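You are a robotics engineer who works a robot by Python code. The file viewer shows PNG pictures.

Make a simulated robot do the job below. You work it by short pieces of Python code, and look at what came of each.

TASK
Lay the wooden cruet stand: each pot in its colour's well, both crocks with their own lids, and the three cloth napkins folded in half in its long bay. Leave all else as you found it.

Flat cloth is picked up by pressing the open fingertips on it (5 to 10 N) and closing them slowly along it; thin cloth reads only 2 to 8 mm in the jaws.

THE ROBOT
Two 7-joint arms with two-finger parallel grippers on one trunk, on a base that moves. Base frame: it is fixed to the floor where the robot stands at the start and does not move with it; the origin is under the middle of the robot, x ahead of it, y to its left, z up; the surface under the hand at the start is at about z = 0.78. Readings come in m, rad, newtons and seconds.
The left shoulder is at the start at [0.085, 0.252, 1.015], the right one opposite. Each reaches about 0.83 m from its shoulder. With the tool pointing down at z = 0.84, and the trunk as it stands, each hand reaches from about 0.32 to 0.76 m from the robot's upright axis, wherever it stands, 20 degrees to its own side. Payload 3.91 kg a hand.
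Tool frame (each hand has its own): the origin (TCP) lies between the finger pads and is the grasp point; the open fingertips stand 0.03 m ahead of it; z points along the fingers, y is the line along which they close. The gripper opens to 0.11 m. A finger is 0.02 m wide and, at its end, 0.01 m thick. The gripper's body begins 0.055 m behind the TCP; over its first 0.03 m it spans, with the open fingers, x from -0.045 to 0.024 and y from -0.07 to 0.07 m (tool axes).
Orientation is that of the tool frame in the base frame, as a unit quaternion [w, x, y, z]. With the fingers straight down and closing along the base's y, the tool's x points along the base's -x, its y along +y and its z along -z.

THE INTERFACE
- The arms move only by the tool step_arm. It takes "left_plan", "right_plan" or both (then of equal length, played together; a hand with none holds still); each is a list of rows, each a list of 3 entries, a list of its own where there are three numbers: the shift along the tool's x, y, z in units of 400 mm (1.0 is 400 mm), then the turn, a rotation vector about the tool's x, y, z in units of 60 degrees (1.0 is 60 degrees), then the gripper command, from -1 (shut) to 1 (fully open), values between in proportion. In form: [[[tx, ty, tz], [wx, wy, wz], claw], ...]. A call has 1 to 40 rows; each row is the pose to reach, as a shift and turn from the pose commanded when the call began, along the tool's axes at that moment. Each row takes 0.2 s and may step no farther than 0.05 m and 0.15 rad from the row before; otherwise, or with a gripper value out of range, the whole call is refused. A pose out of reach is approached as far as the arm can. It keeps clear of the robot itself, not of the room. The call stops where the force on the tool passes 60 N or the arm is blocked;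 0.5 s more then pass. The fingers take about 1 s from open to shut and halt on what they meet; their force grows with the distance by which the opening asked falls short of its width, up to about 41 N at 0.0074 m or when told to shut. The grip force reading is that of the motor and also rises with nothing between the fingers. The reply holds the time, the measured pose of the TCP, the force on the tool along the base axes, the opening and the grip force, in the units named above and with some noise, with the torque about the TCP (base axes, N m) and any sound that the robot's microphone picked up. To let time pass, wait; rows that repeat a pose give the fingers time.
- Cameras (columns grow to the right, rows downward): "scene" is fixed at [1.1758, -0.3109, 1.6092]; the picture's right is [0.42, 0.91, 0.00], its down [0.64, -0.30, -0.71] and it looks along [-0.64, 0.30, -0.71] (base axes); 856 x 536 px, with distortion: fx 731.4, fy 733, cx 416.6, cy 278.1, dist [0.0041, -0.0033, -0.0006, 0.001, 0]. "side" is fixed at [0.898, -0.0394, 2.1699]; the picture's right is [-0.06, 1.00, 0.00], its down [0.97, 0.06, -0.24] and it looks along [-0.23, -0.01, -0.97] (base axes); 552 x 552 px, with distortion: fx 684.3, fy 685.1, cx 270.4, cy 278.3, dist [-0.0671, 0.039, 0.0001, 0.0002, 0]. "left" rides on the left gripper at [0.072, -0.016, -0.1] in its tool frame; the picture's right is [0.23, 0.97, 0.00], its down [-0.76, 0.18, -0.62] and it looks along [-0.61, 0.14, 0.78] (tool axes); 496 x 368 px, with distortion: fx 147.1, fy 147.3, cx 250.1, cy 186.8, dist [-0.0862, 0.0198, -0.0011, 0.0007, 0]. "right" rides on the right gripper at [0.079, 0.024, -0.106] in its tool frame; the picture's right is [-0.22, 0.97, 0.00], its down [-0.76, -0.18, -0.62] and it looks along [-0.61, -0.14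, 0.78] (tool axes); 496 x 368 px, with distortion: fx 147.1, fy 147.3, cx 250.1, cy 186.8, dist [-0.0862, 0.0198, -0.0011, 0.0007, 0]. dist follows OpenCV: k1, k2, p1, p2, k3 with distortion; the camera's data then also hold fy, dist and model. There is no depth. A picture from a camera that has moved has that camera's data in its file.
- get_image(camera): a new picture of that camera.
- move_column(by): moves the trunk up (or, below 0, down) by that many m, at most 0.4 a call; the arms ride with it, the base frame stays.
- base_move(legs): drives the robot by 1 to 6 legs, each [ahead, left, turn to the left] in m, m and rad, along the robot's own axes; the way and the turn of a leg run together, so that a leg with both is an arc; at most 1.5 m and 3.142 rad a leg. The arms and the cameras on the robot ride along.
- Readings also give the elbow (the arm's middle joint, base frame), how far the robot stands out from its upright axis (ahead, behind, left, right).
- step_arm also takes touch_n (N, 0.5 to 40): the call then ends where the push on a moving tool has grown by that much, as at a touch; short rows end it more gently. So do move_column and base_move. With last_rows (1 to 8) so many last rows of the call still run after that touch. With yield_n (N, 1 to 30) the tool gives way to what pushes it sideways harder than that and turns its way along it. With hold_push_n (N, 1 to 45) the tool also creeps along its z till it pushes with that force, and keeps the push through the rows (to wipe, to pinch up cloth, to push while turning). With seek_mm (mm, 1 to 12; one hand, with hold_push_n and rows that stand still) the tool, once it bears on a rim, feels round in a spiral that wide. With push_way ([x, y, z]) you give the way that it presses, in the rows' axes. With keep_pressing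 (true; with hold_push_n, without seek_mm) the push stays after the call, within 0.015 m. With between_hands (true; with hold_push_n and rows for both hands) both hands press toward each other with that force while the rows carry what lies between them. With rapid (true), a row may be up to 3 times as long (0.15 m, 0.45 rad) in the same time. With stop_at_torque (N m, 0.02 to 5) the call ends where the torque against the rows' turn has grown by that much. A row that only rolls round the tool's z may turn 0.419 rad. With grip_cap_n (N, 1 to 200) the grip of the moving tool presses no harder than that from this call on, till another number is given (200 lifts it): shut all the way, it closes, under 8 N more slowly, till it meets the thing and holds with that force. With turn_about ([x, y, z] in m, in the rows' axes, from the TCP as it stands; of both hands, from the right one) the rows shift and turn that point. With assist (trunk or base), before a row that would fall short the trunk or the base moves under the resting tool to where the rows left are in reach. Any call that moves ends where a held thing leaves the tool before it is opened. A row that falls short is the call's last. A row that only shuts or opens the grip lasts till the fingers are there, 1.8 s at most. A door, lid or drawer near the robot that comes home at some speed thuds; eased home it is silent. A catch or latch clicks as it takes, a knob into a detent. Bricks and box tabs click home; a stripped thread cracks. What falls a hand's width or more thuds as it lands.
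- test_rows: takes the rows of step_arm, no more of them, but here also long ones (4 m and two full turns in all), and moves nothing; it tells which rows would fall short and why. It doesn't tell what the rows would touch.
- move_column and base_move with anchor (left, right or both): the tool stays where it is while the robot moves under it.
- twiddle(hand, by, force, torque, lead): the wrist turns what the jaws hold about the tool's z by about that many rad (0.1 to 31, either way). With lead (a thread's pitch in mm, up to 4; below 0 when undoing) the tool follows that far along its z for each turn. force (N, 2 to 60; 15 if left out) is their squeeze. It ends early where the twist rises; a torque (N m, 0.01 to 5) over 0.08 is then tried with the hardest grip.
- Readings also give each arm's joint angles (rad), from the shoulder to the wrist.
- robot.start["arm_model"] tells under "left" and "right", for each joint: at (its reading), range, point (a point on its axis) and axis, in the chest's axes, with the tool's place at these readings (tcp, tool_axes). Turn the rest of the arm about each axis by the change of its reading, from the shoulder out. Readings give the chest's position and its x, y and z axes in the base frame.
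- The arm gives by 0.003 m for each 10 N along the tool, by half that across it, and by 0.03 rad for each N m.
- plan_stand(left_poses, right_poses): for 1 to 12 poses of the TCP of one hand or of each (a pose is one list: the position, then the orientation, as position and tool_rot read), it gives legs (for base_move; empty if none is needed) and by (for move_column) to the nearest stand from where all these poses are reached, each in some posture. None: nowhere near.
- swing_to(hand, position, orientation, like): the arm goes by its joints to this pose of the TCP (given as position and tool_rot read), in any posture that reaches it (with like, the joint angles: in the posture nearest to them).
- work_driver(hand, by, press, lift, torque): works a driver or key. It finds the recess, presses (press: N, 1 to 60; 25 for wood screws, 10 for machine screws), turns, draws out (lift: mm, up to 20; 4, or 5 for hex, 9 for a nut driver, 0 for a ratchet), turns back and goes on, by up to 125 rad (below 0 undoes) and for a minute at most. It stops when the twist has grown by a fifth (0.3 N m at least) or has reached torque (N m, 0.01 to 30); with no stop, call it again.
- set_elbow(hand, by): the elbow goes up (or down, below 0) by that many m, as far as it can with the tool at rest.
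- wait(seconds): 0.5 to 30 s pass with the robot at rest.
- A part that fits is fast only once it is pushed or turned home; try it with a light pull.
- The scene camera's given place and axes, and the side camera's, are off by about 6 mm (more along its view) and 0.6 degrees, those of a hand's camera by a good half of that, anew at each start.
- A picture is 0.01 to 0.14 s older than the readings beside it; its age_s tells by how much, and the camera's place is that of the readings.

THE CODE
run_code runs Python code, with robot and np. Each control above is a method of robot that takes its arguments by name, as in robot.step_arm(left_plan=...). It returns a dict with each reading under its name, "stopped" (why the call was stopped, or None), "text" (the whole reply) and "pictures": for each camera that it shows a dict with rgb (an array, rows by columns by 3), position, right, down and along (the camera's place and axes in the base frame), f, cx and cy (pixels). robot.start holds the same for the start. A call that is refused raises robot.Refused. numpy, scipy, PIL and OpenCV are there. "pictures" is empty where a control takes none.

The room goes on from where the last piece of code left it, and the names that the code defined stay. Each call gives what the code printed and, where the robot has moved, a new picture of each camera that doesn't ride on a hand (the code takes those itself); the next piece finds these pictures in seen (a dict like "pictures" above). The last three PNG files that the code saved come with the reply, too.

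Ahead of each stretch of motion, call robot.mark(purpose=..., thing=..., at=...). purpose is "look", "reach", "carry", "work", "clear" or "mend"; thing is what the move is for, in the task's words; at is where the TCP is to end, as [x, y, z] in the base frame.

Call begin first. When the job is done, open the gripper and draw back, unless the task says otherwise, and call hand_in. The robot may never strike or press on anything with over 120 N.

Request:
begin()

```text
The code runs in /workdir/runs/start0.
clock: 0.0
left_position: [0.3675, 0.2286, 1.0413]
left_tool_rot: [0.0, -0.001, 1.0, 0.0]
left_wrist_force: [0.0, 0.0, 0.0]
left_wrist_torque: [0.0, 0.0, 0.0]
left_finger_gap: 0.11
left_grip_force: 0.1
left_joint angles: [2.429, 0.888, -1.091, 2.154, 2.117, -2.014, 1.435]
left_elbow: [0.3051, 0.4931, 1.0851]
right_position: [0.5686, -0.1701, 0.9627]
right_tool_rot: [0.001, 0.001, 1.0, -0.002]
right_wrist_force: [0.0, 0.0, 0.0]
right_wrist_torque: [0.0, 0.0, 0.0]
right_finger_gap: 0.11
right_grip_force: 0.1
right_joint angles: [2.171, 0.497, -1.133, 1.499, 1.525, -2.005, 0.991]
right_elbow: [0.39, -0.387, 1.0251]
trunk travel left (down, up): [-0.275, 0.239]
robot x, y, heading: [0.0018, -0.0013, 0.003]
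stands out: [0.62, 0.32, 0.57, 0.46]
chest position: [0.0685, 0.0, 1.0267]
chest axes: [[0.82, 0.0, -0.5723], [0.0, 1.0, 0.0], [0.5723, 0.0, 0.82]]
at 0 s; pictures: scene, side
```

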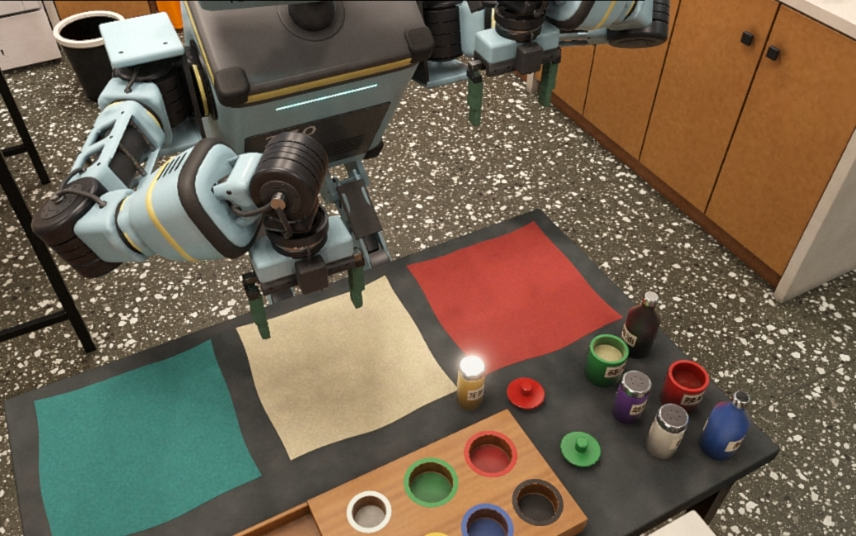

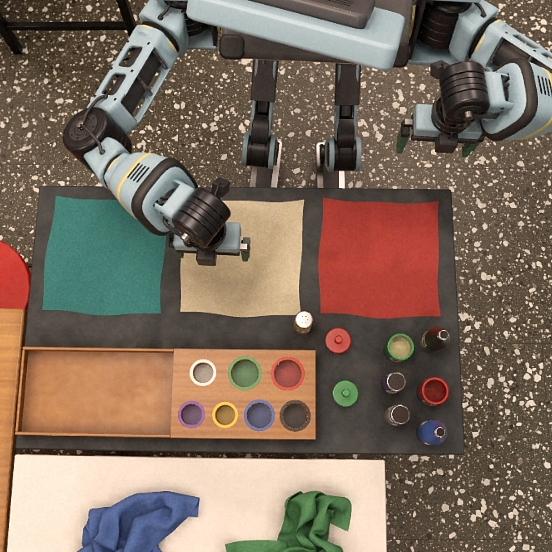

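```python
import numpy as np, cv2
from PIL import Image
print(robot.start.keys())
P = robot.start['pictures']
for k,v in P.items():
    print(k, {a:b for a,b in v.items() if a!='rgb'}, v['rgb'].shape)
print(robot.start['arm_model'])
def up(img, box=None, s=3, name='a.png'):
    if box is not None:
        x0,y0,x1,y1 = box
        img = img[y0:y1, x0:x1]
    im = cv2.resize(img, None, fx=s, fy=s, interpolation=cv2.INTER_CUBIC)
    Image.fromarray(im).save(name)
up(P['scene']['rgb'], (420,260,800,536), 4, 'a.png')
up(P['side']['rgb'], (0,170,480,470), 3, 'b.png')
L = robot.get_image(camera='left'); R_ = robot.get_image(camera='right')
print(L.keys(), L['text'])
hl = L['pictures']['left']; hr = R_['pictures']['right']
up(np.vstack([hl['rgb'],hr['rgb']]), None, 2, 'c.png')
```

```text
dict_keys(['stopped', 'text', 'clock', 'left_position', 'left_tool_rot', 'left_wrist_force', 'left_wrist_torque', 'left_finger_gap', 'left_grip_force', 'left_joint angles', 'left_elbow', 'right_position', 'right_tool_rot', 'right_wrist_force', 'right_wrist_torque', 'right_finger_gap', 'right_grip_force', 'right_joint angles', 'right_elbow', 'trunk travel left (down, up)', 'robot x, y, heading', 'stands out', 'chest position', 'chest axes', 'pictures', 'arm_model'])
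scene {'position': array([ 1.1758, -0.3109,  1.6092]), 'right': array([0.4208, 0.9072, 0.    ]), 'down': array([ 0.6418, -0.2977, -0.7067]), 'along': array([-0.6411,  0.2974, -0.7075]), 'f': 731.4, 'cx': 416.6, 'cy': 278.1, 'fy': 733.0, 'dist': array([ 0.0041, -0.0033, -0.0006,  0.001 ,  0.    ]), 'model': 'radial', 'age_s': 0.031} (536, 856, 3)
right {'position': array([ 0.4892, -0.1459,  1.0682]), 'right': array([ 2.267e-01,  9.740e-01, -3.000e-04]), 'down': array([ 0.7618, -0.1772,  0.6231]), 'along': array([ 0.6068, -0.1413, -0.7822]), 'f': 147.1, 'cx': 250.1, 'cy': 186.8, 'fy': 147.3, 'dist': array([-0.0862,  0.0198, -0.0011,  0.0007,  0.    ]), 'model': 'radial', 'age_s': 0.041} (368, 496, 3)
left {'position': array([0.2963, 0.2124, 1.1411]), 'right': array([-0.2278,  0.9737,  0.0015]), 'down': array([0.7621, 0.1774, 0.6227]), 'along': array([ 0.6061,  0.143 , -0.7825]), 'f': 147.1, 'cx': 250.1, 'cy': 186.8, 'fy': 147.3, 'dist': array([-0.0862,  0.0198, -0.0011,  0.0007,  0.    ]), 'model': 'radial', 'age_s': 0.053} (368, 496, 3)
side {'position': array([ 0.898 , -0.0394,  2.1699]), 'right': array([-0.0569,  0.9984,  0.    ]), 'down': array([ 0.9704,  0.0553, -0.2353]), 'along': array([-0.2349, -0.0134, -0.9719]), 'f': 684.3, 'cx': 270.4, 'cy': 278.3, 'fy': 685.1, 'dist': array([-0.0671,  0.039 ,  0.0001,  0.0002,  0.    ]), 'model': 'radial', 'age_s': 0.046} (552, 552, 3)
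{'left': {'at': [2.42863, 0.88785, -1.09135, 2.15443, 2.11743, -2.01359, 1.43431], 'range': [[-1.15192, 2.96706], [-0.40143, 2.56563], [-2.56563, 2.56563], [0.03491, 2.51327], [-2.86234, 2.86234], [-2.00713, 2.00713], [-3.00197, 3.00197]], 'point': [[0.02, 0.182, 0.0], [0.02, 0.252, 0.0], [0.0612, 0.3294, 0.0477], [0.1604, 0.4934, 0.1835], [0.1583, 0.4156, 0.2507], [0.1285, 0.2287, 0.3391], [0.1599, 0.2286, 0.294]], 'axis': [[0.0, -1.0, 0.0], [-0.7565, 0.0, 0.6541], [-0.4128, -0.7757, -0.4774], [0.9052, -0.2911, -0.3096], [0.143, 0.8947, -0.4231], [-0.8124, -0.138, -0.5665], [-0.5721, 0.0005, 0.8202]], 'slides': [False, False, False, False, False, False, False], 'tcp': [0.2372, 0.2286, 0.1832], 'tool_axes': [[-0.8202, -0.0021, -0.5721], [-0.0014, 1.0, -0.0016], [0.5721, -0.0005, -0.8202]]}, 'right': {'at': [2.17119, 0.49724, -1.13202, 1.49994, 1.52594, -2.00521, 0.99135], 'range': [[-1.15192, 2.96706], [-0.40143, 2.56563], [-2.56563, 2.56563], [0.03491, 2.51327], [-2.86234, 2.86234], [-2.00713, 2.00713], [-3.00197, 3.00197]], 'point': [[0.02, -0.182, 0.0], [0.02, -0.252, 0.0], [0.0924, -0.2996, 0.0496], [0.2648, -0.3869, 0.1831], [0.3027, -0.3281, 0.2584], [0.3377, -0.1694, 0.3897], [0.3692, -0.1696, 0.3446]], 'axis': [[0.0, -1.0, 0.0], [0.565, 0.0, -0.8251], [0.7252, -0.477, 0.4966], [-0.6787, -0.3734, 0.6325], [0.1673, 0.7599, 0.6282], [0.6839, -0.5483, 0.4812], [0.5737, -0.0031, -0.819]], 'slides': [False, False, False, False, False, False, False], 'tcp': [0.4467, -0.17, 0.234], 'tool_axes': [[-0.819, 0.0009, -0.5738], [0.0025, 1.0, -0.002], [0.5737, -0.0031, -0.819]]}}
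dict_keys(['stopped', 'text', 'taken', 'pictures']) taken
at 0 s; pictures: a.png, b.png, c.png
```

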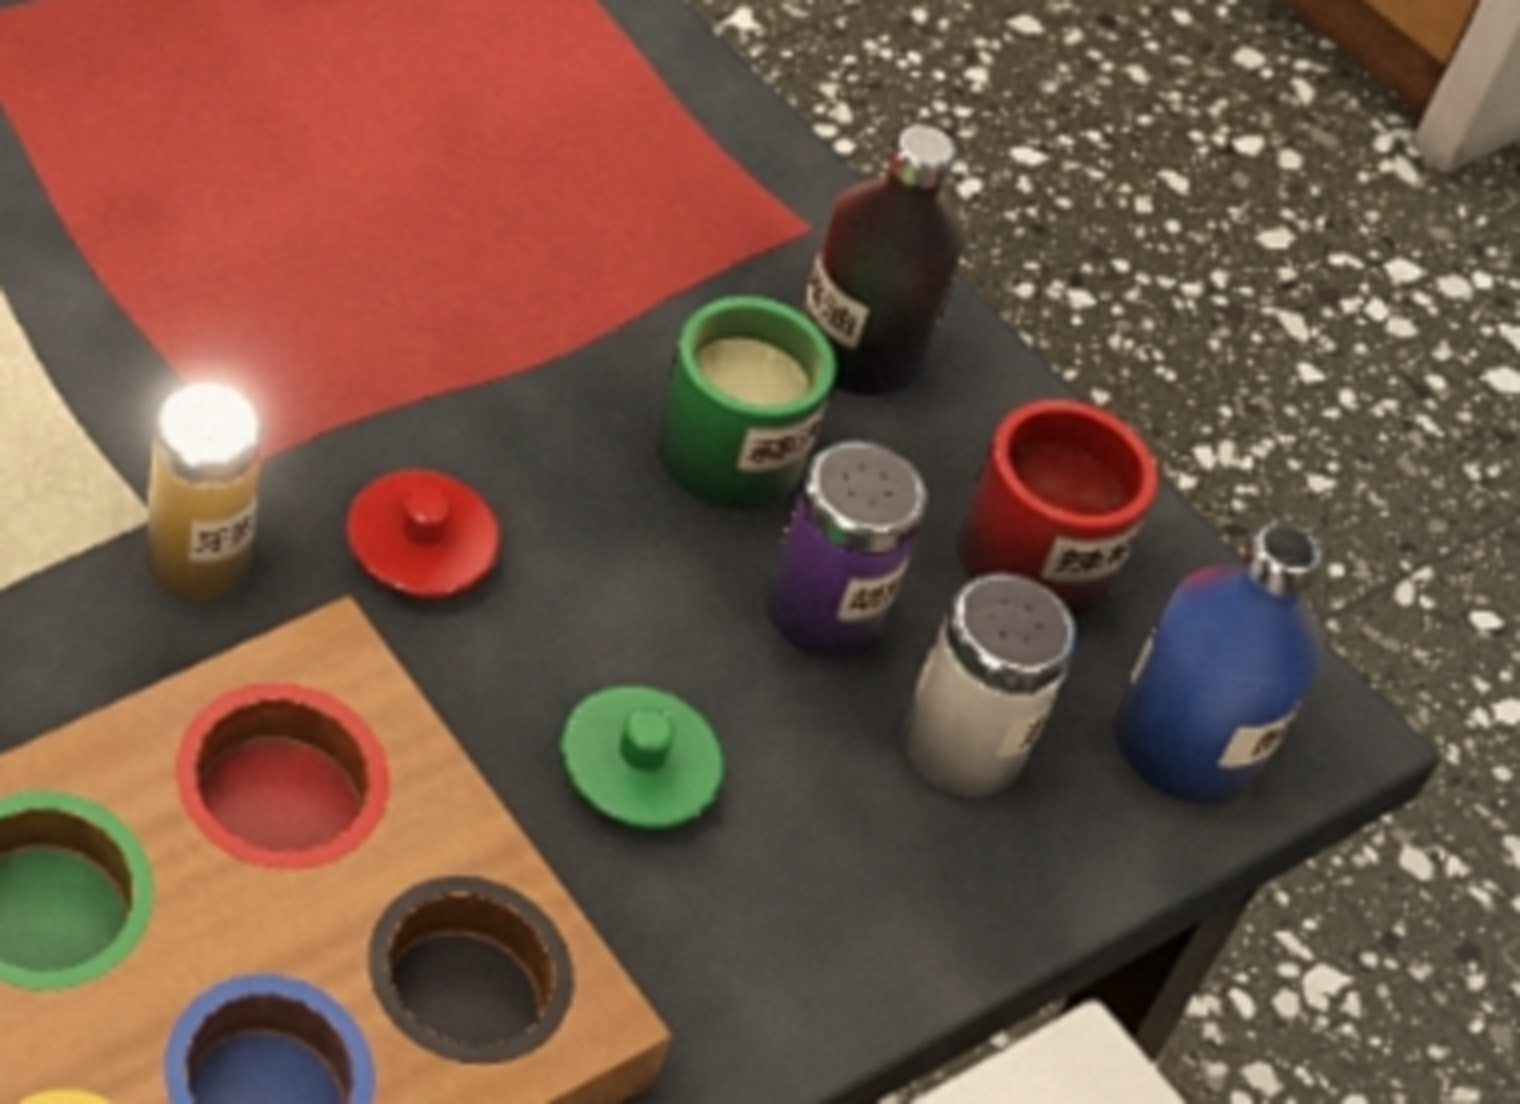

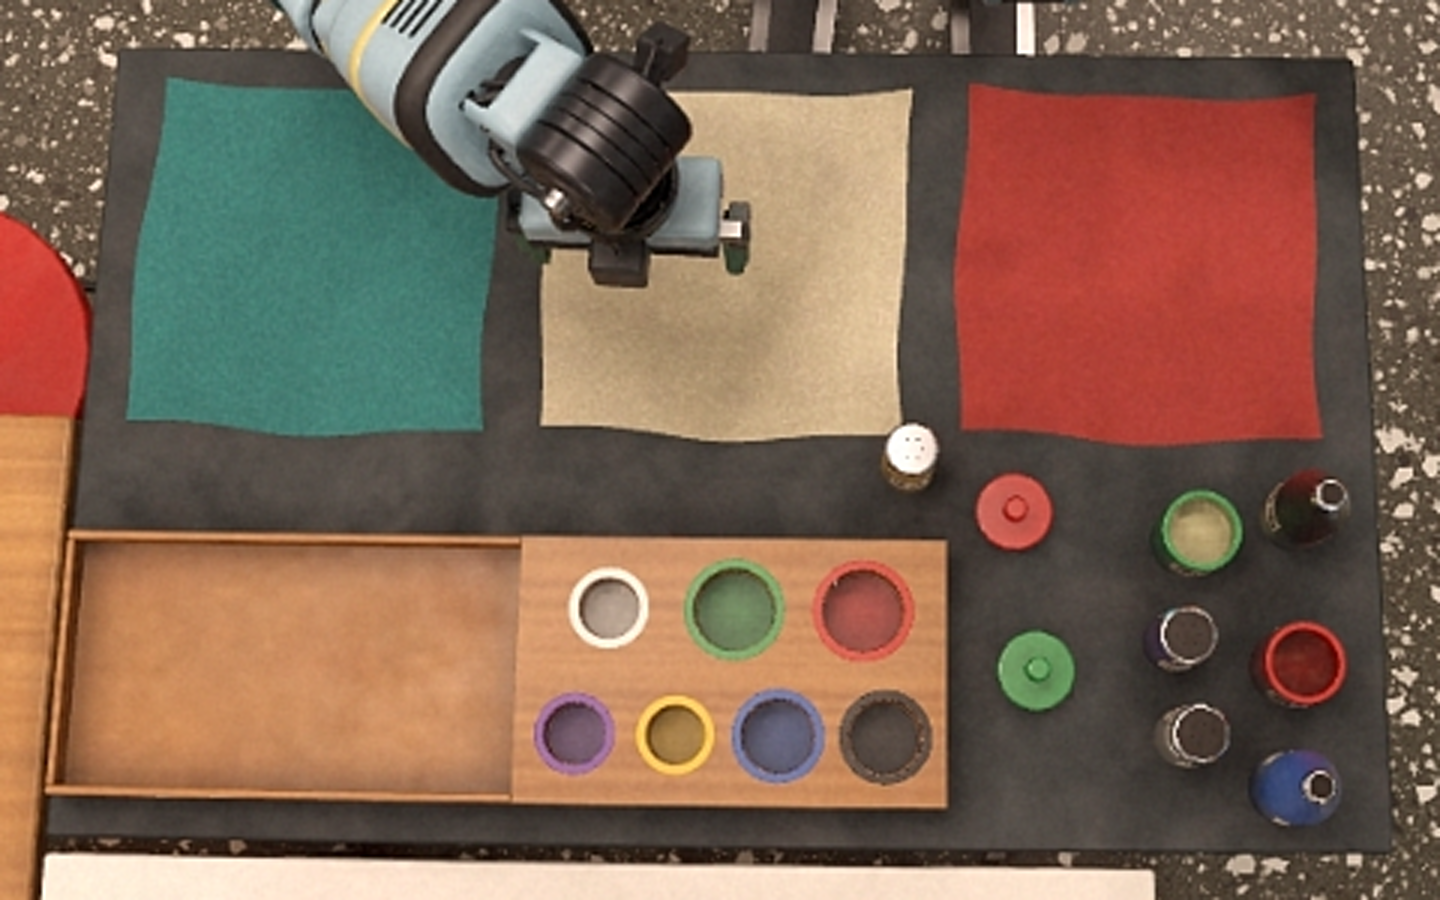

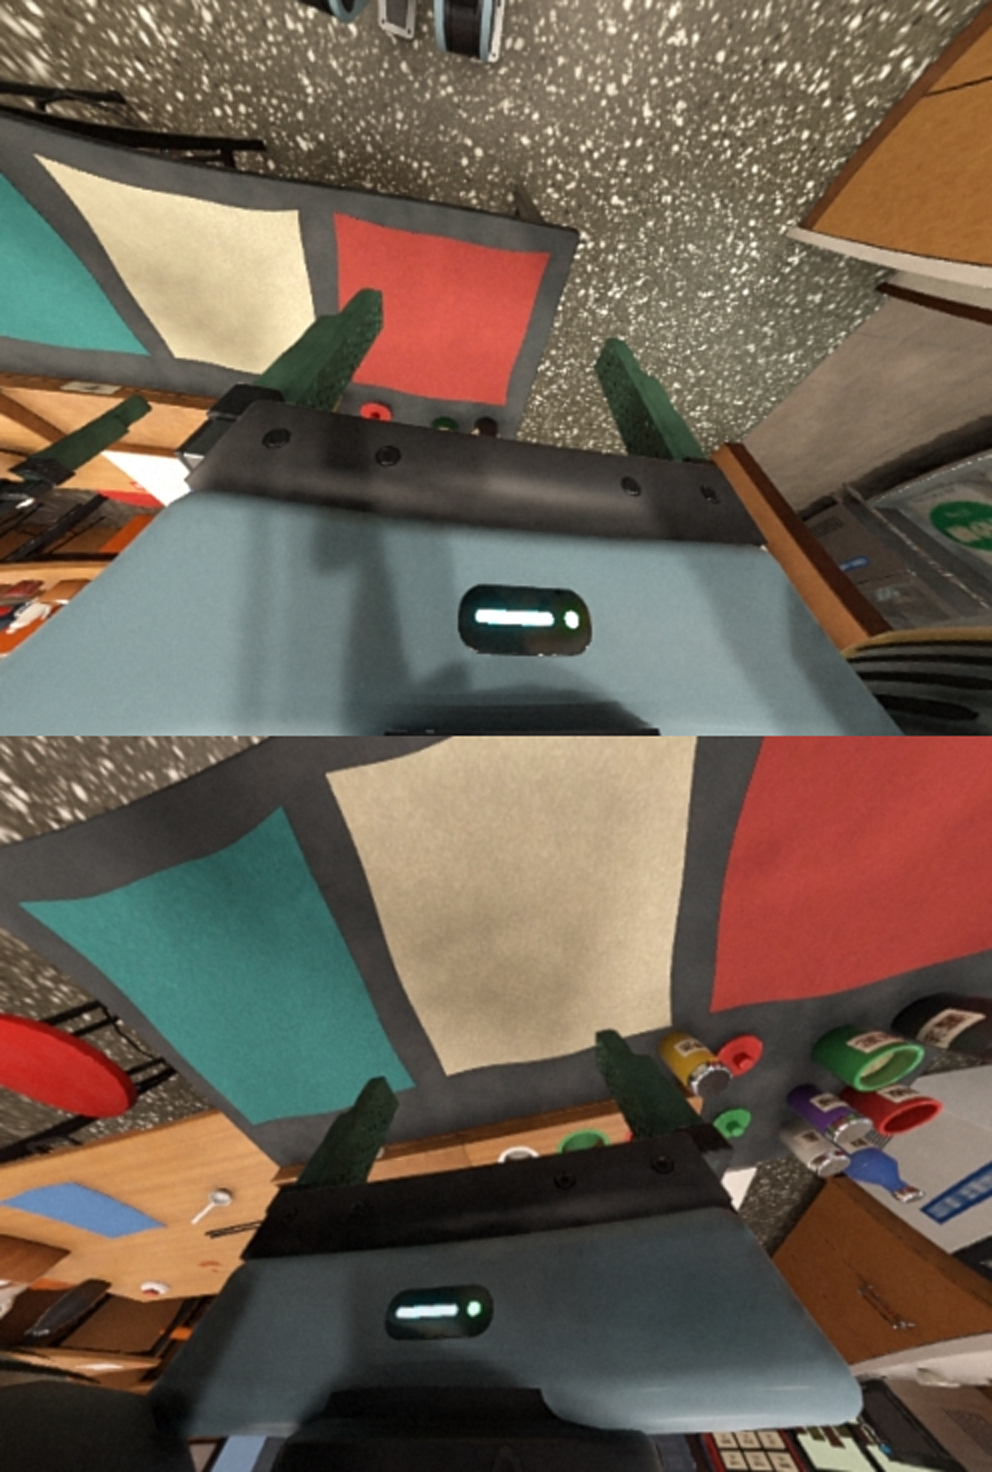

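```python
from scipy.spatial.transform import Rotation as Rot
from scipy.optimize import least_squares
S0 = P['scene']; D0 = P['side']; HL0 = hl; HR0 = hr
def KD(c):
    return np.array([[c['f'],0,c['cx']],[0,c['fy'],c['cy']],[0,0,1.]]), np.array(c['dist'],float)
def Rc(c):
    M = np.array([c['right'],c['down'],c['along']],float)  # rows: world->cam
    U,_,Vt = np.linalg.svd(M); return U@Vt
def proj(c, X):
    X = np.atleast_2d(np.array(X,float))
    Y = (X-c['position'])@Rc(c).T
    x = Y[:,0]/Y[:,2]; y = Y[:,1]/Y[:,2]
    k1,k2,p1,p2,k3 = c['dist']
    r2 = x*x+y*y; f = 1+k1*r2+k2*r2**2+k3*r2**3
    xd = x*f+2*p1*x*y+p2*(r2+2*x*x); yd = y*f+p1*(r2+2*y*y)+2*p2*x*y
    return np.stack([c['f']*xd+c['cx'], c['fy']*yd+c['cy']],1)
def ray(c, uv):
    uv = np.atleast_2d(np.array(uv,float))
    xd = (uv[:,0]-c['cx'])/c['f']; yd=(uv[:,1]-c['cy'])/c['fy']
    k1,k2,p1,p2,k3 = c['dist']
    x=xd.copy(); y=yd.copy()
    for i in range(60):
        r2=x*x+y*y; f=1+k1*r2+k2*r2**2+k3*r2**3
        x=(xd-(2*p1*x*y+p2*(r2+2*x*x)))/f; y=(yd-(p1*(r2+2*y*y)+2*p2*x*y))/f
    d=np.stack([x,y,np.ones_like(x)],1)@Rc(c)
    return d/np.linalg.norm(d,axis=1,keepdims=True)
def onz(c, uv, z):
    d = ray(c,uv); t=(z-c['position'][2])/d[:,2]
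    return c['position']+d*t[:,None]
def tri(obs):
    A=np.zeros((3,3)); b=np.zeros(3)
    for c,uv in obs:
        d=ray(c,uv)[0]; M=np.eye(3)-np.outer(d,d); A+=M; b+=M@c['position']
    X=np.linalg.solve(A,b)
    return X,[np.round(proj(c,X)[0]-uv,1) for c,uv in obs]
def crop(c, box, s, name, pts=None, grid=10, lines=None):
    img = c['rgb'] if isinstance(c,dict) else c
    x0,y0,x1,y1 = box
    im = cv2.resize(np.ascontiguousarray(img[y0:y1,x0:x1]), None, fx=s, fy=s, interpolation=cv2.INTER_CUBIC)
    f = lambda u,v:(int(round((u-x0+0.5)*s-0.5)), int(round((v-y0+0.5)*s-0.5)))
    if grid:
        for u in range((x0//grid+1)*grid, x1, grid):
            p=f(u,y0); cv2.line(im,(p[0],0),(p[0],8),(255,255,0),1); 
            if u%(2*grid)==0: cv2.putText(im,str(u),(p[0]-12,20),cv2.FONT_HERSHEY_SIMPLEX,0.4,(255,255,0),1)
        for v in range((y0//grid+1)*grid, y1, grid):
            p=f(x0,v); cv2.line(im,(0,p[1]),(8,p[1]),(255,255,0),1)
            if v%(2*grid)==0: cv2.putText(im,str(v),(10,p[1]+4),cv2.FONT_HERSHEY_SIMPLEX,0.4,(255,255,0),1)
    if pts is not None:
        for u,v in pts:
            if np.isfinite(u) and abs(u)<5000 and abs(v)<5000: cv2.circle(im,f(u,v),1,(0,255,255),-1)
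    if name: Image.fromarray(im).save(name)
    return im
np.set_printoptions(precision=4, suppress=True, linewidth=160)
# rough triangulation
def sc(u,v): return (420+(u+0.5)/4-0.5, 260+(v+0.5)/4-0.5)
def sd(u,v): return ((u+0.5)/3-0.5, 170+(v+0.5)/3-0.5)
pairs = dict(red_well=(sc(283,775),sd(863,610)), black_well=(sc(471,967),sd(885,736)), green_well=((431,482),sd(734,609)), white_well=((369,511),sd(608,607)),
 stand_c1=(sc(350,597),sd(947,541)), stand_c2=(sc(668,1035),sd(947,808)), tab_c=(sc(1437,756),sd(1391,850)), red_far_left=(sc(810,229),sd(1322,438)),
 black_top=(sc(926,149),sd(1329,494)), blue_top=(sc(1288,551),sd(1320,787)), purple_top=(sc(866,484),sd(1189,635)), white_top=(sc(1014,619),sd(1199,733)),
 yellow_top=(sc(209,420),sd(912,448)), green_rim=(sc(756,354),sd(1202,530)), red_rim=(sc(1074,463),sd(1305,662)), red_knob=(sc(426,505),sd(1016,509)), green_knob=(sc(649,726),sd(1038,669)),
 red_lid=(sc(423,531),sd(1014,511)), green_lid=(sc(642,755),sd(1036,670)), teal_c1=((36,401),sd(167,78)), teal_c3=((261,474),sd(483,430)), beige_c=((385,276),sd(913,89)), beige_c3=((292,459),sd(541,426)),
 red_c1=((407,266),sd(970,84)), red_c2=((535,222),sd(1316,94)))
for k,(a,b) in pairs.items():
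    print(k, *tri([(S0,a),(D0,b)]))
```

```text
red_well [ 0.7577 -0.013   0.7865] [array([-0.2, -0.1]), array([0.1, 0.1])]
black_well [0.8403 0.006  0.7875] [array([-0.5, -0.1]), array([0.2, 0.2])]
green_well [ 0.7619 -0.0996  0.7859] [array([-0.3, -0.1]), array([0.1, 0.1])]
white_well [ 0.7655 -0.1843  0.7862] [array([-0.2, -0. ]), array([0.1, 0.1])]
stand_c1 [0.7077 0.041  0.7868] [array([0.1, 0. ]), array([-0.1, -0.1])]
stand_c2 [0.8842 0.0486 0.7869] [array([0.1, 0. ]), array([-0., -0.])]
tab_c [0.8968 0.3515 0.7549] [array([-0.8, -0.3]), array([0.3, 0.4])]
red_far_left [0.6167 0.3026 0.7573] [array([0.2, 0. ]), array([-0.1, -0.1])]
black_top [0.6758 0.2806 0.8691] [array([-0.3, -0.1]), array([0.2, 0.2])]
blue_top [0.8603 0.2753 0.8687] [array([-0.3, -0.1]), array([0.1, 0.1])]
purple_top [0.7664 0.1978 0.8323] [array([0.3, 0.1]), array([-0.1, -0.1])]
white_top [0.8296 0.2056 0.8347] [array([-0.5, -0.2]), array([0.2, 0.3])]
yellow_top [0.6544 0.0125 0.8362] [array([0.1, 0. ]), array([-0.1, -0. ])]
green_rim [0.695  0.2085 0.8152] [array([0.1, 0. ]), array([-0.1, -0.1])]
red_rim [0.7788 0.2782 0.8144] [array([-0.3, -0.1]), array([0.1, 0.2])]
red_knob [0.6821 0.0872 0.7805] [array([0.4, 0.1]), array([-0.2, -0.2])]
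green_knob [0.7899 0.106  0.7823] [array([-0., -0.]), array([0., 0.])]
red_lid [0.6814 0.0877 0.7644] [array([0., 0.]), array([-0., -0.])]
green_lid [0.7894 0.1068 0.7637] [array([-0.2, -0.1]), array([0.1, 0.1])]
teal_c1 [ 0.3947 -0.5447  0.7518] [array([-0.1, -0. ]), array([0.1, 0. ])]
teal_c3 [ 0.6436 -0.2864  0.7548] [array([0.9, 0.1]), array([-0.5, -0.3])]
beige_c [0.373  0.0041 0.7523] [array([0.3, 0.1]), array([-0.2, -0.1])]
beige_c3 [ 0.6393 -0.2443  0.756 ] [array([-0.3, -0. ]), array([0.2, 0.1])]
red_c1 [0.3676 0.0461 0.7536] [array([-0.1, -0. ]), array([0., 0.])]
red_c2 [0.3603 0.3005 0.753 ] [array([-0.3, -0.1]), array([0.2, 0.2])]
at 0 s; pictures: none, as the robot has not moved
```

```python
crop(HL0,(0,60,310,230),5,'a.png')
crop(HR0,(0,0,250,220),5,'b.png')
crop(HR0,(260,110,496,260),6,'c.png')
```

```text
at 0 s; pictures: a.png, b.png, c.png
```

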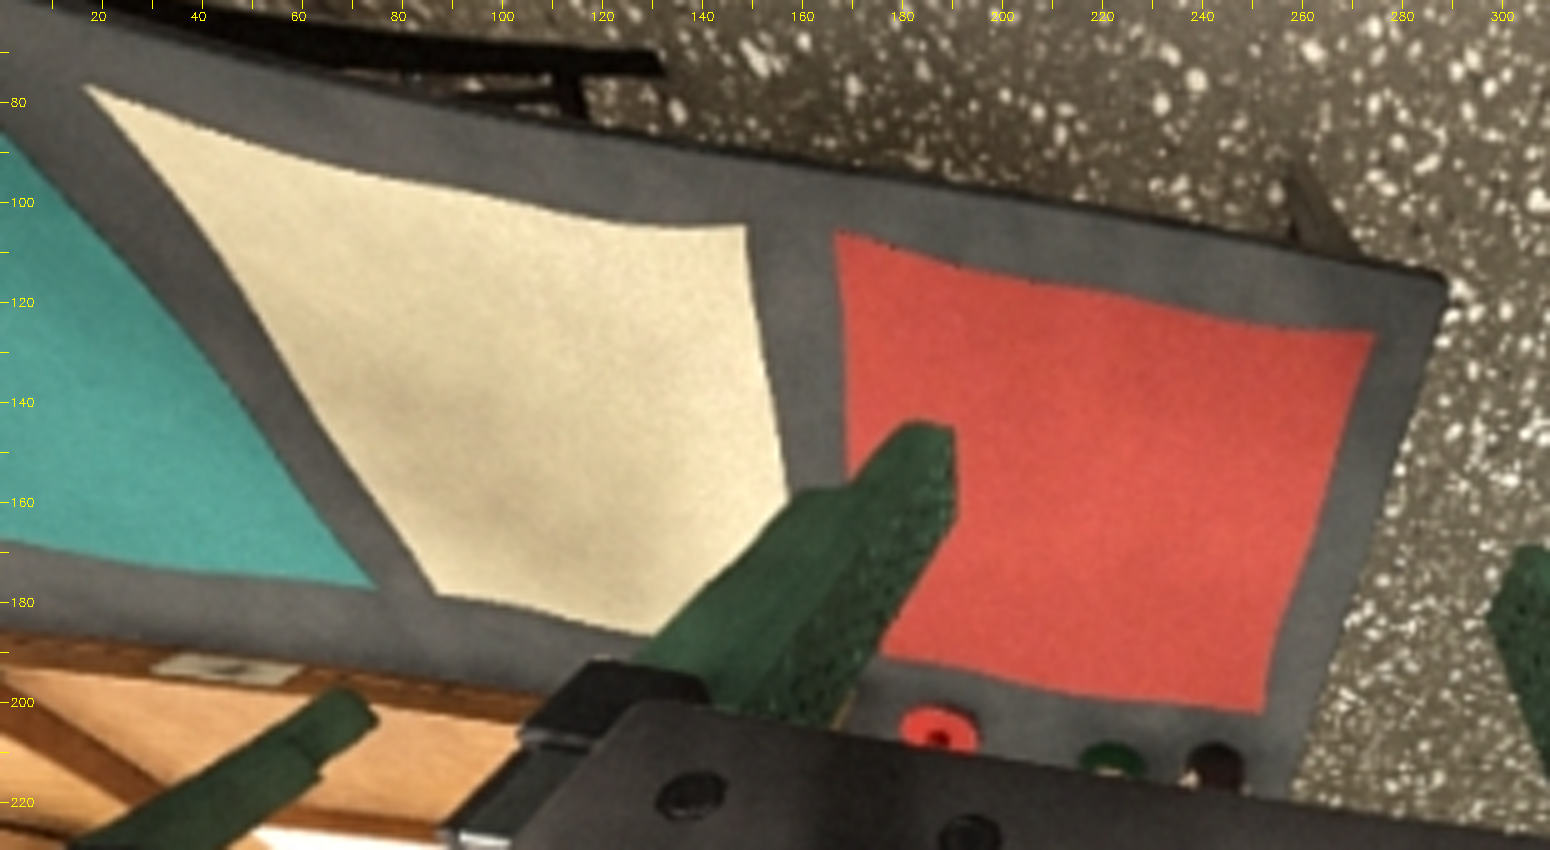

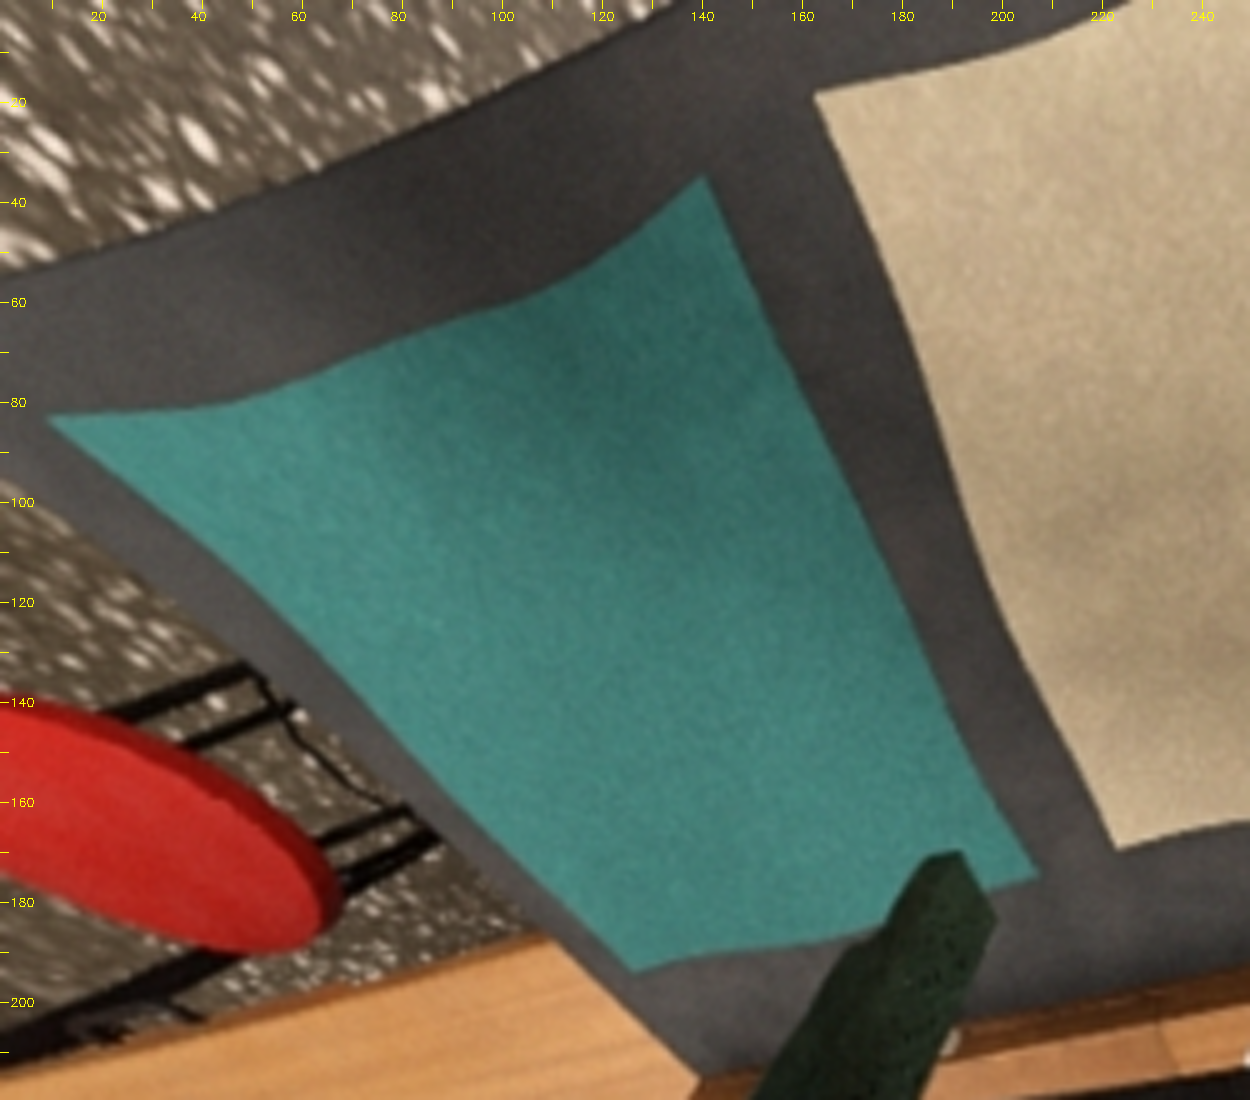

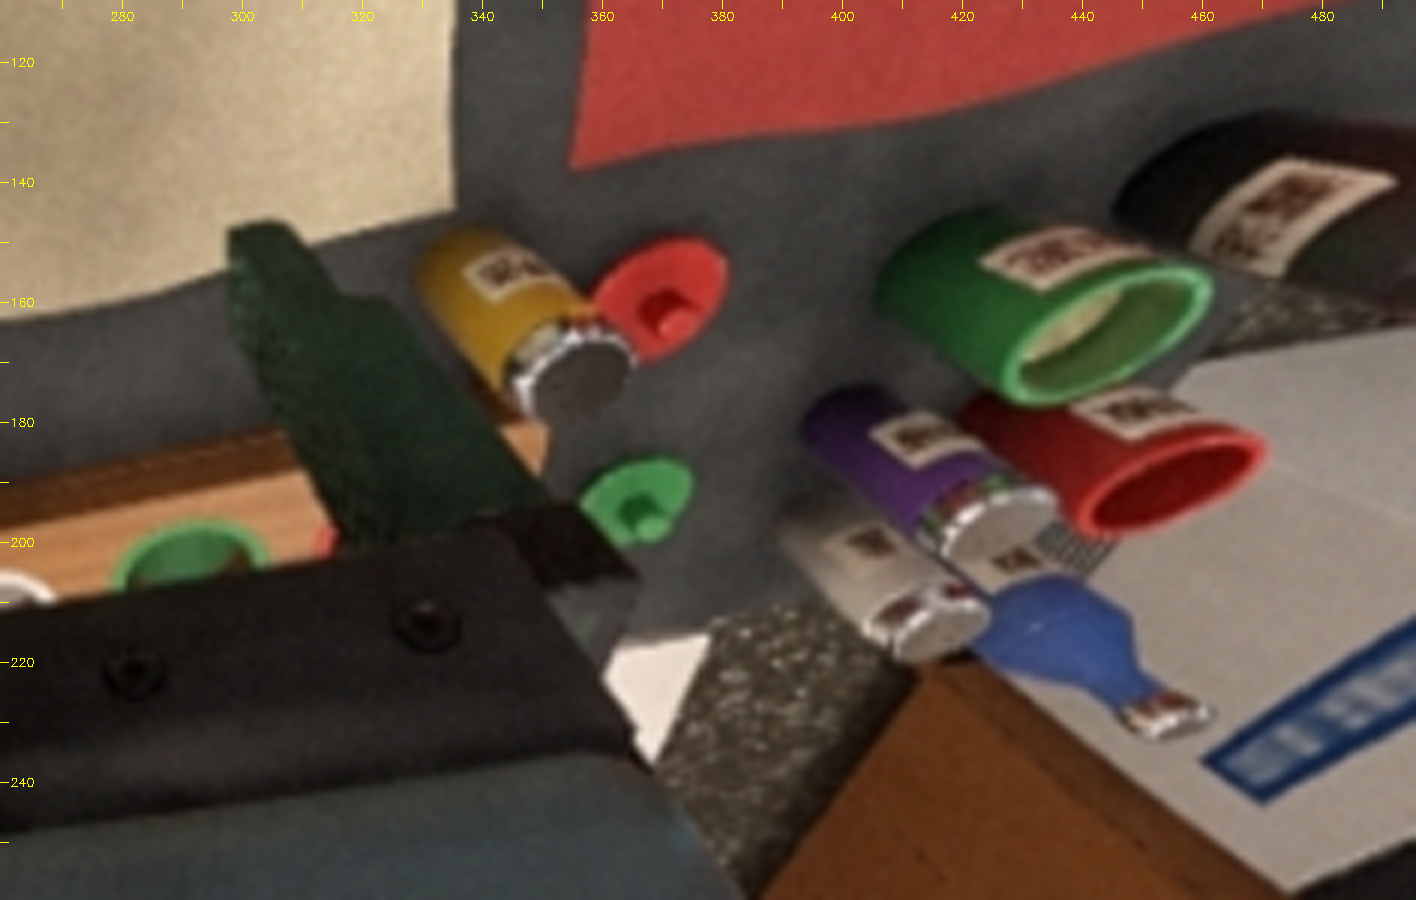

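```python
crop(S0,(0,290,400,536),4,'a.png')
crop(S0,(360,190,660,430),5,'b.png')
crop(D0,(270,180,480,460),5,'c.png')
```

```text
at 0 s; pictures: a.png, b.png, c.png
```

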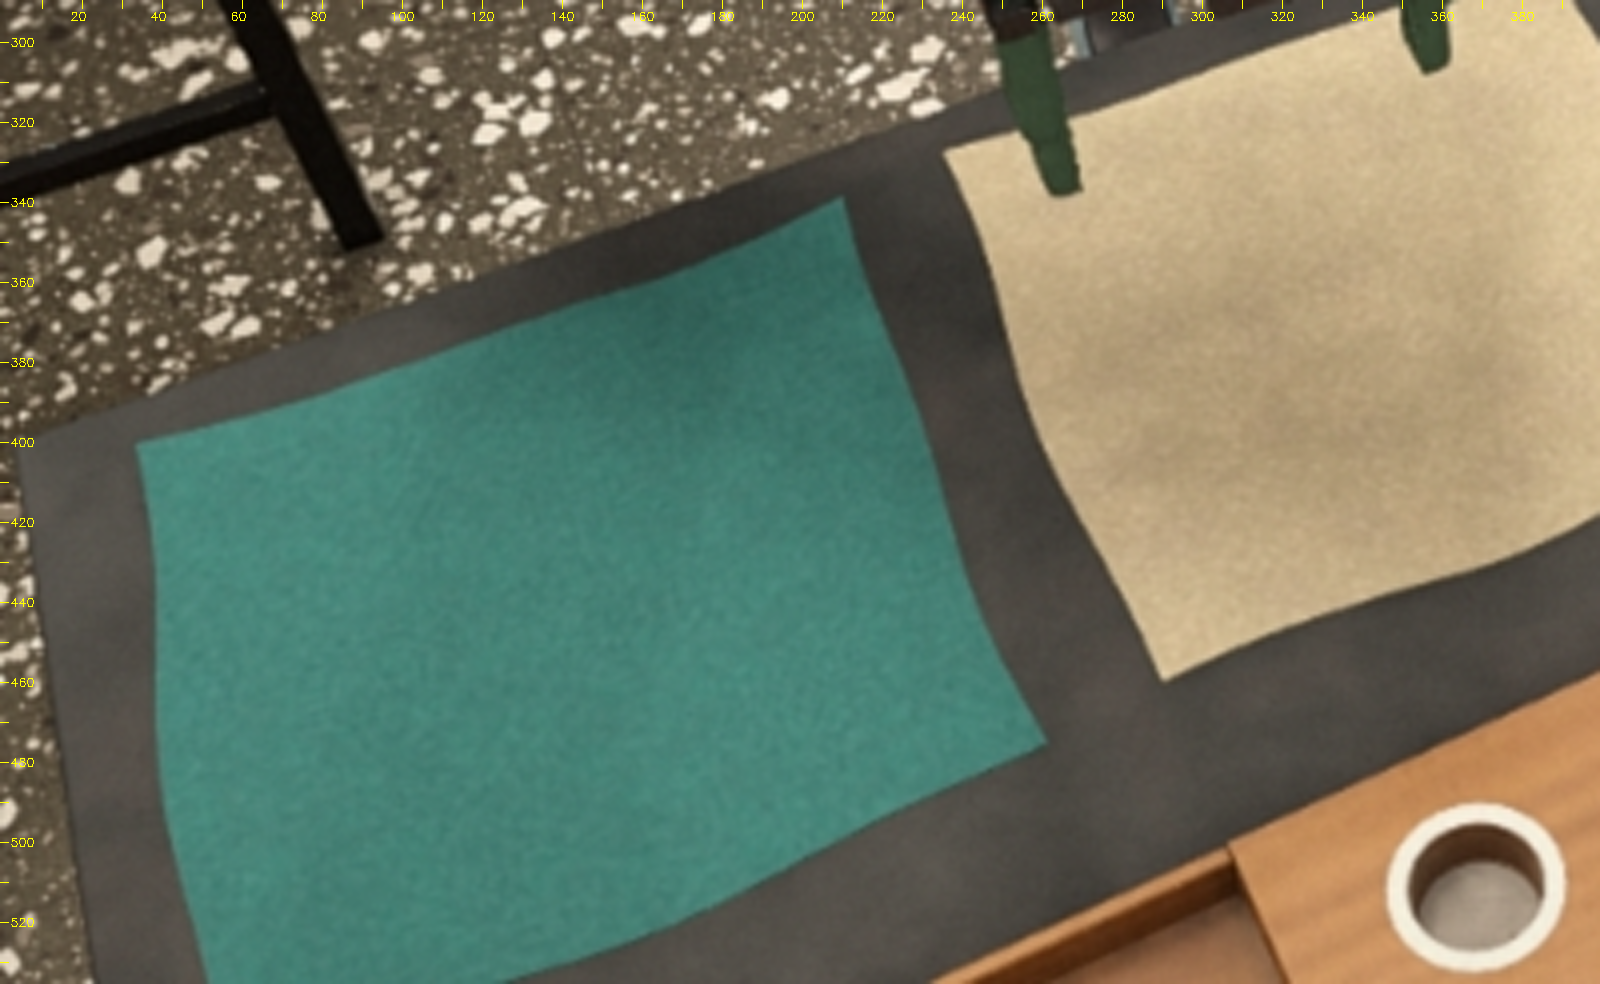

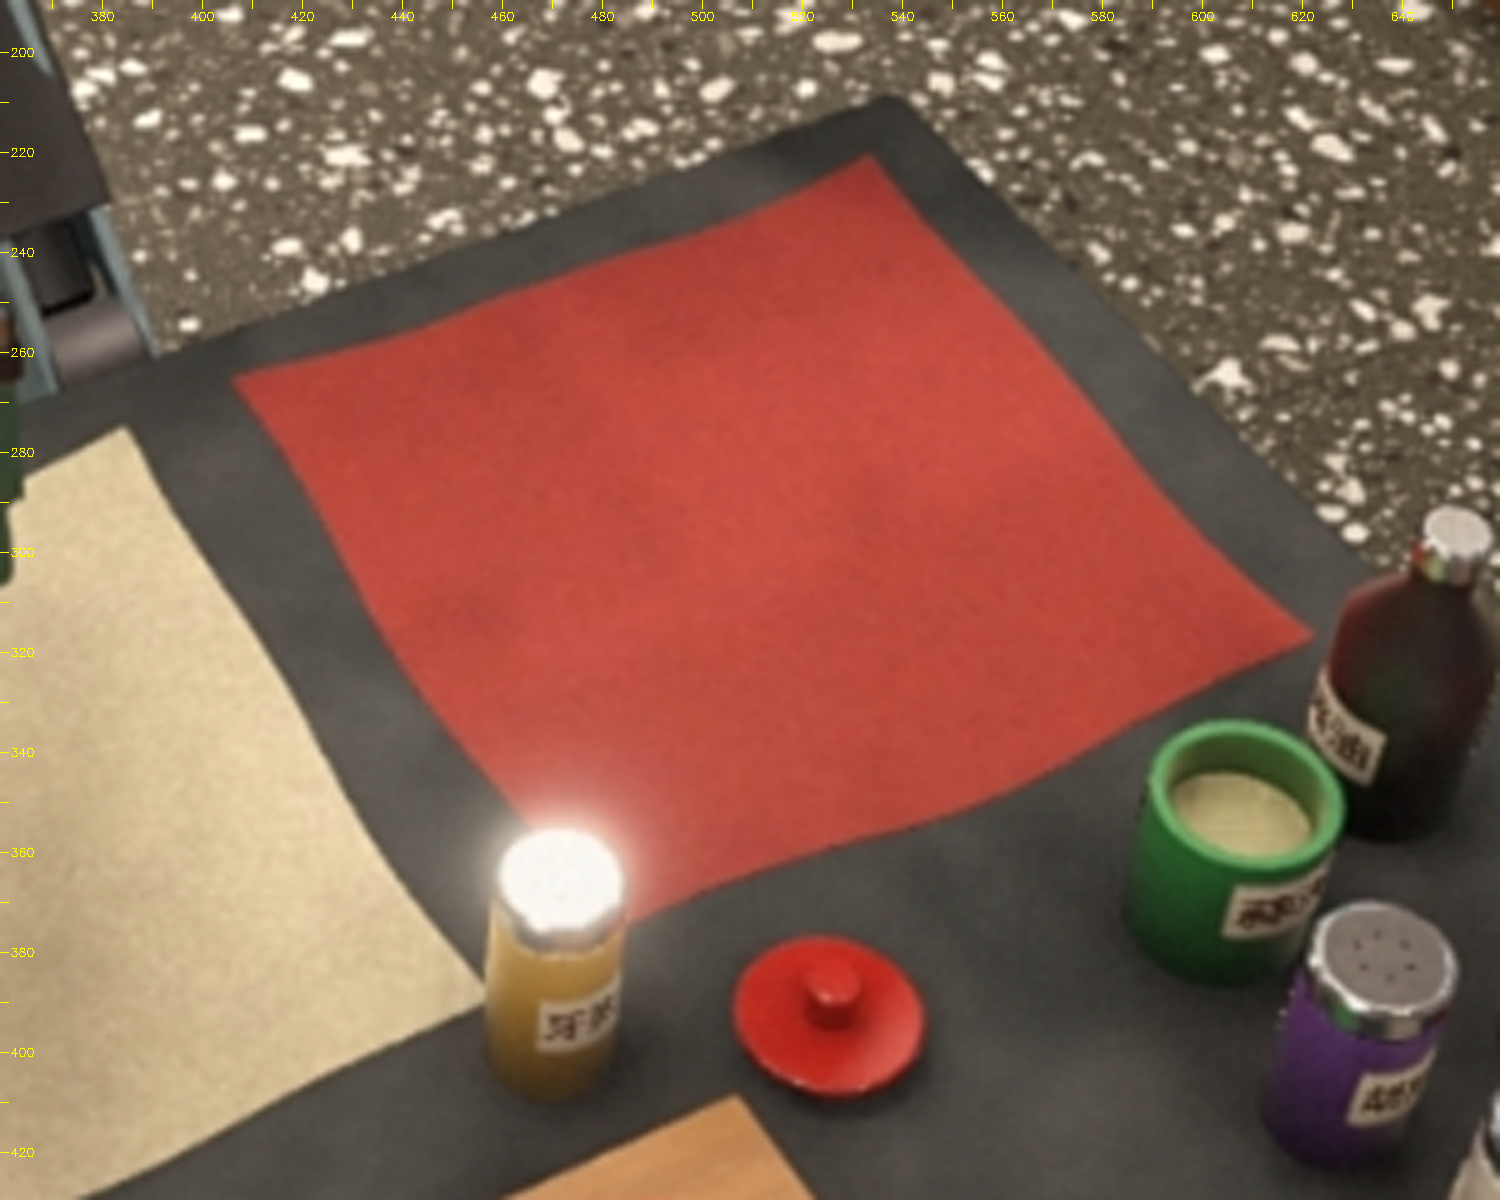

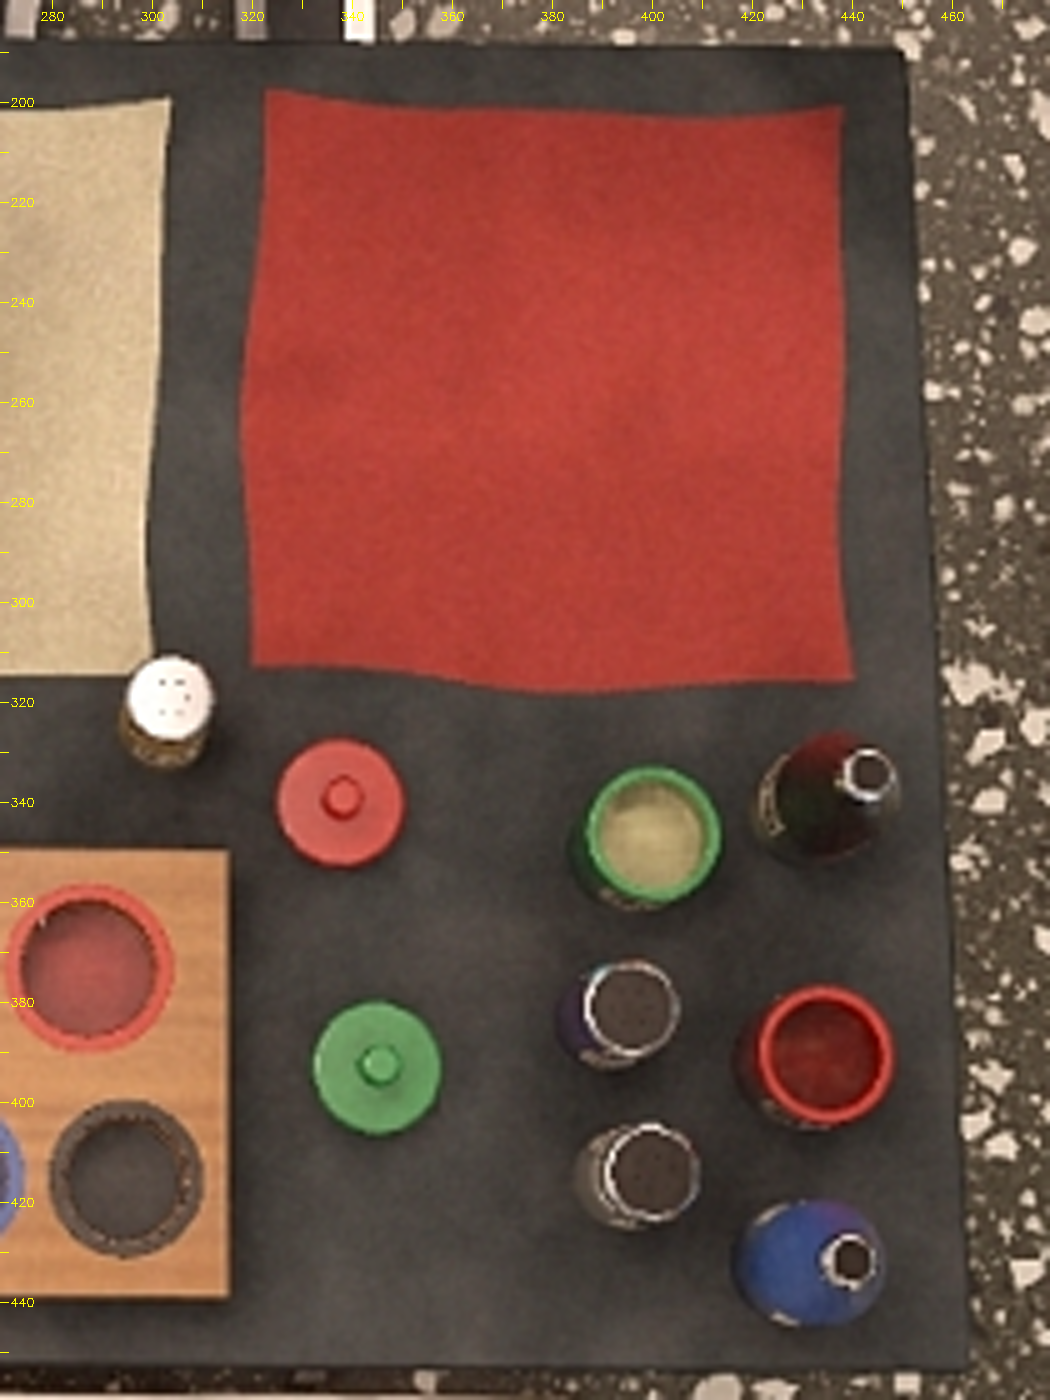

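```python
crop(D0,(0,180,320,460),5,'d.png')
crop(S0,(280,390,620,536),5,'e.png')
```

```text
at 0 s; pictures: d.png, e.png
```

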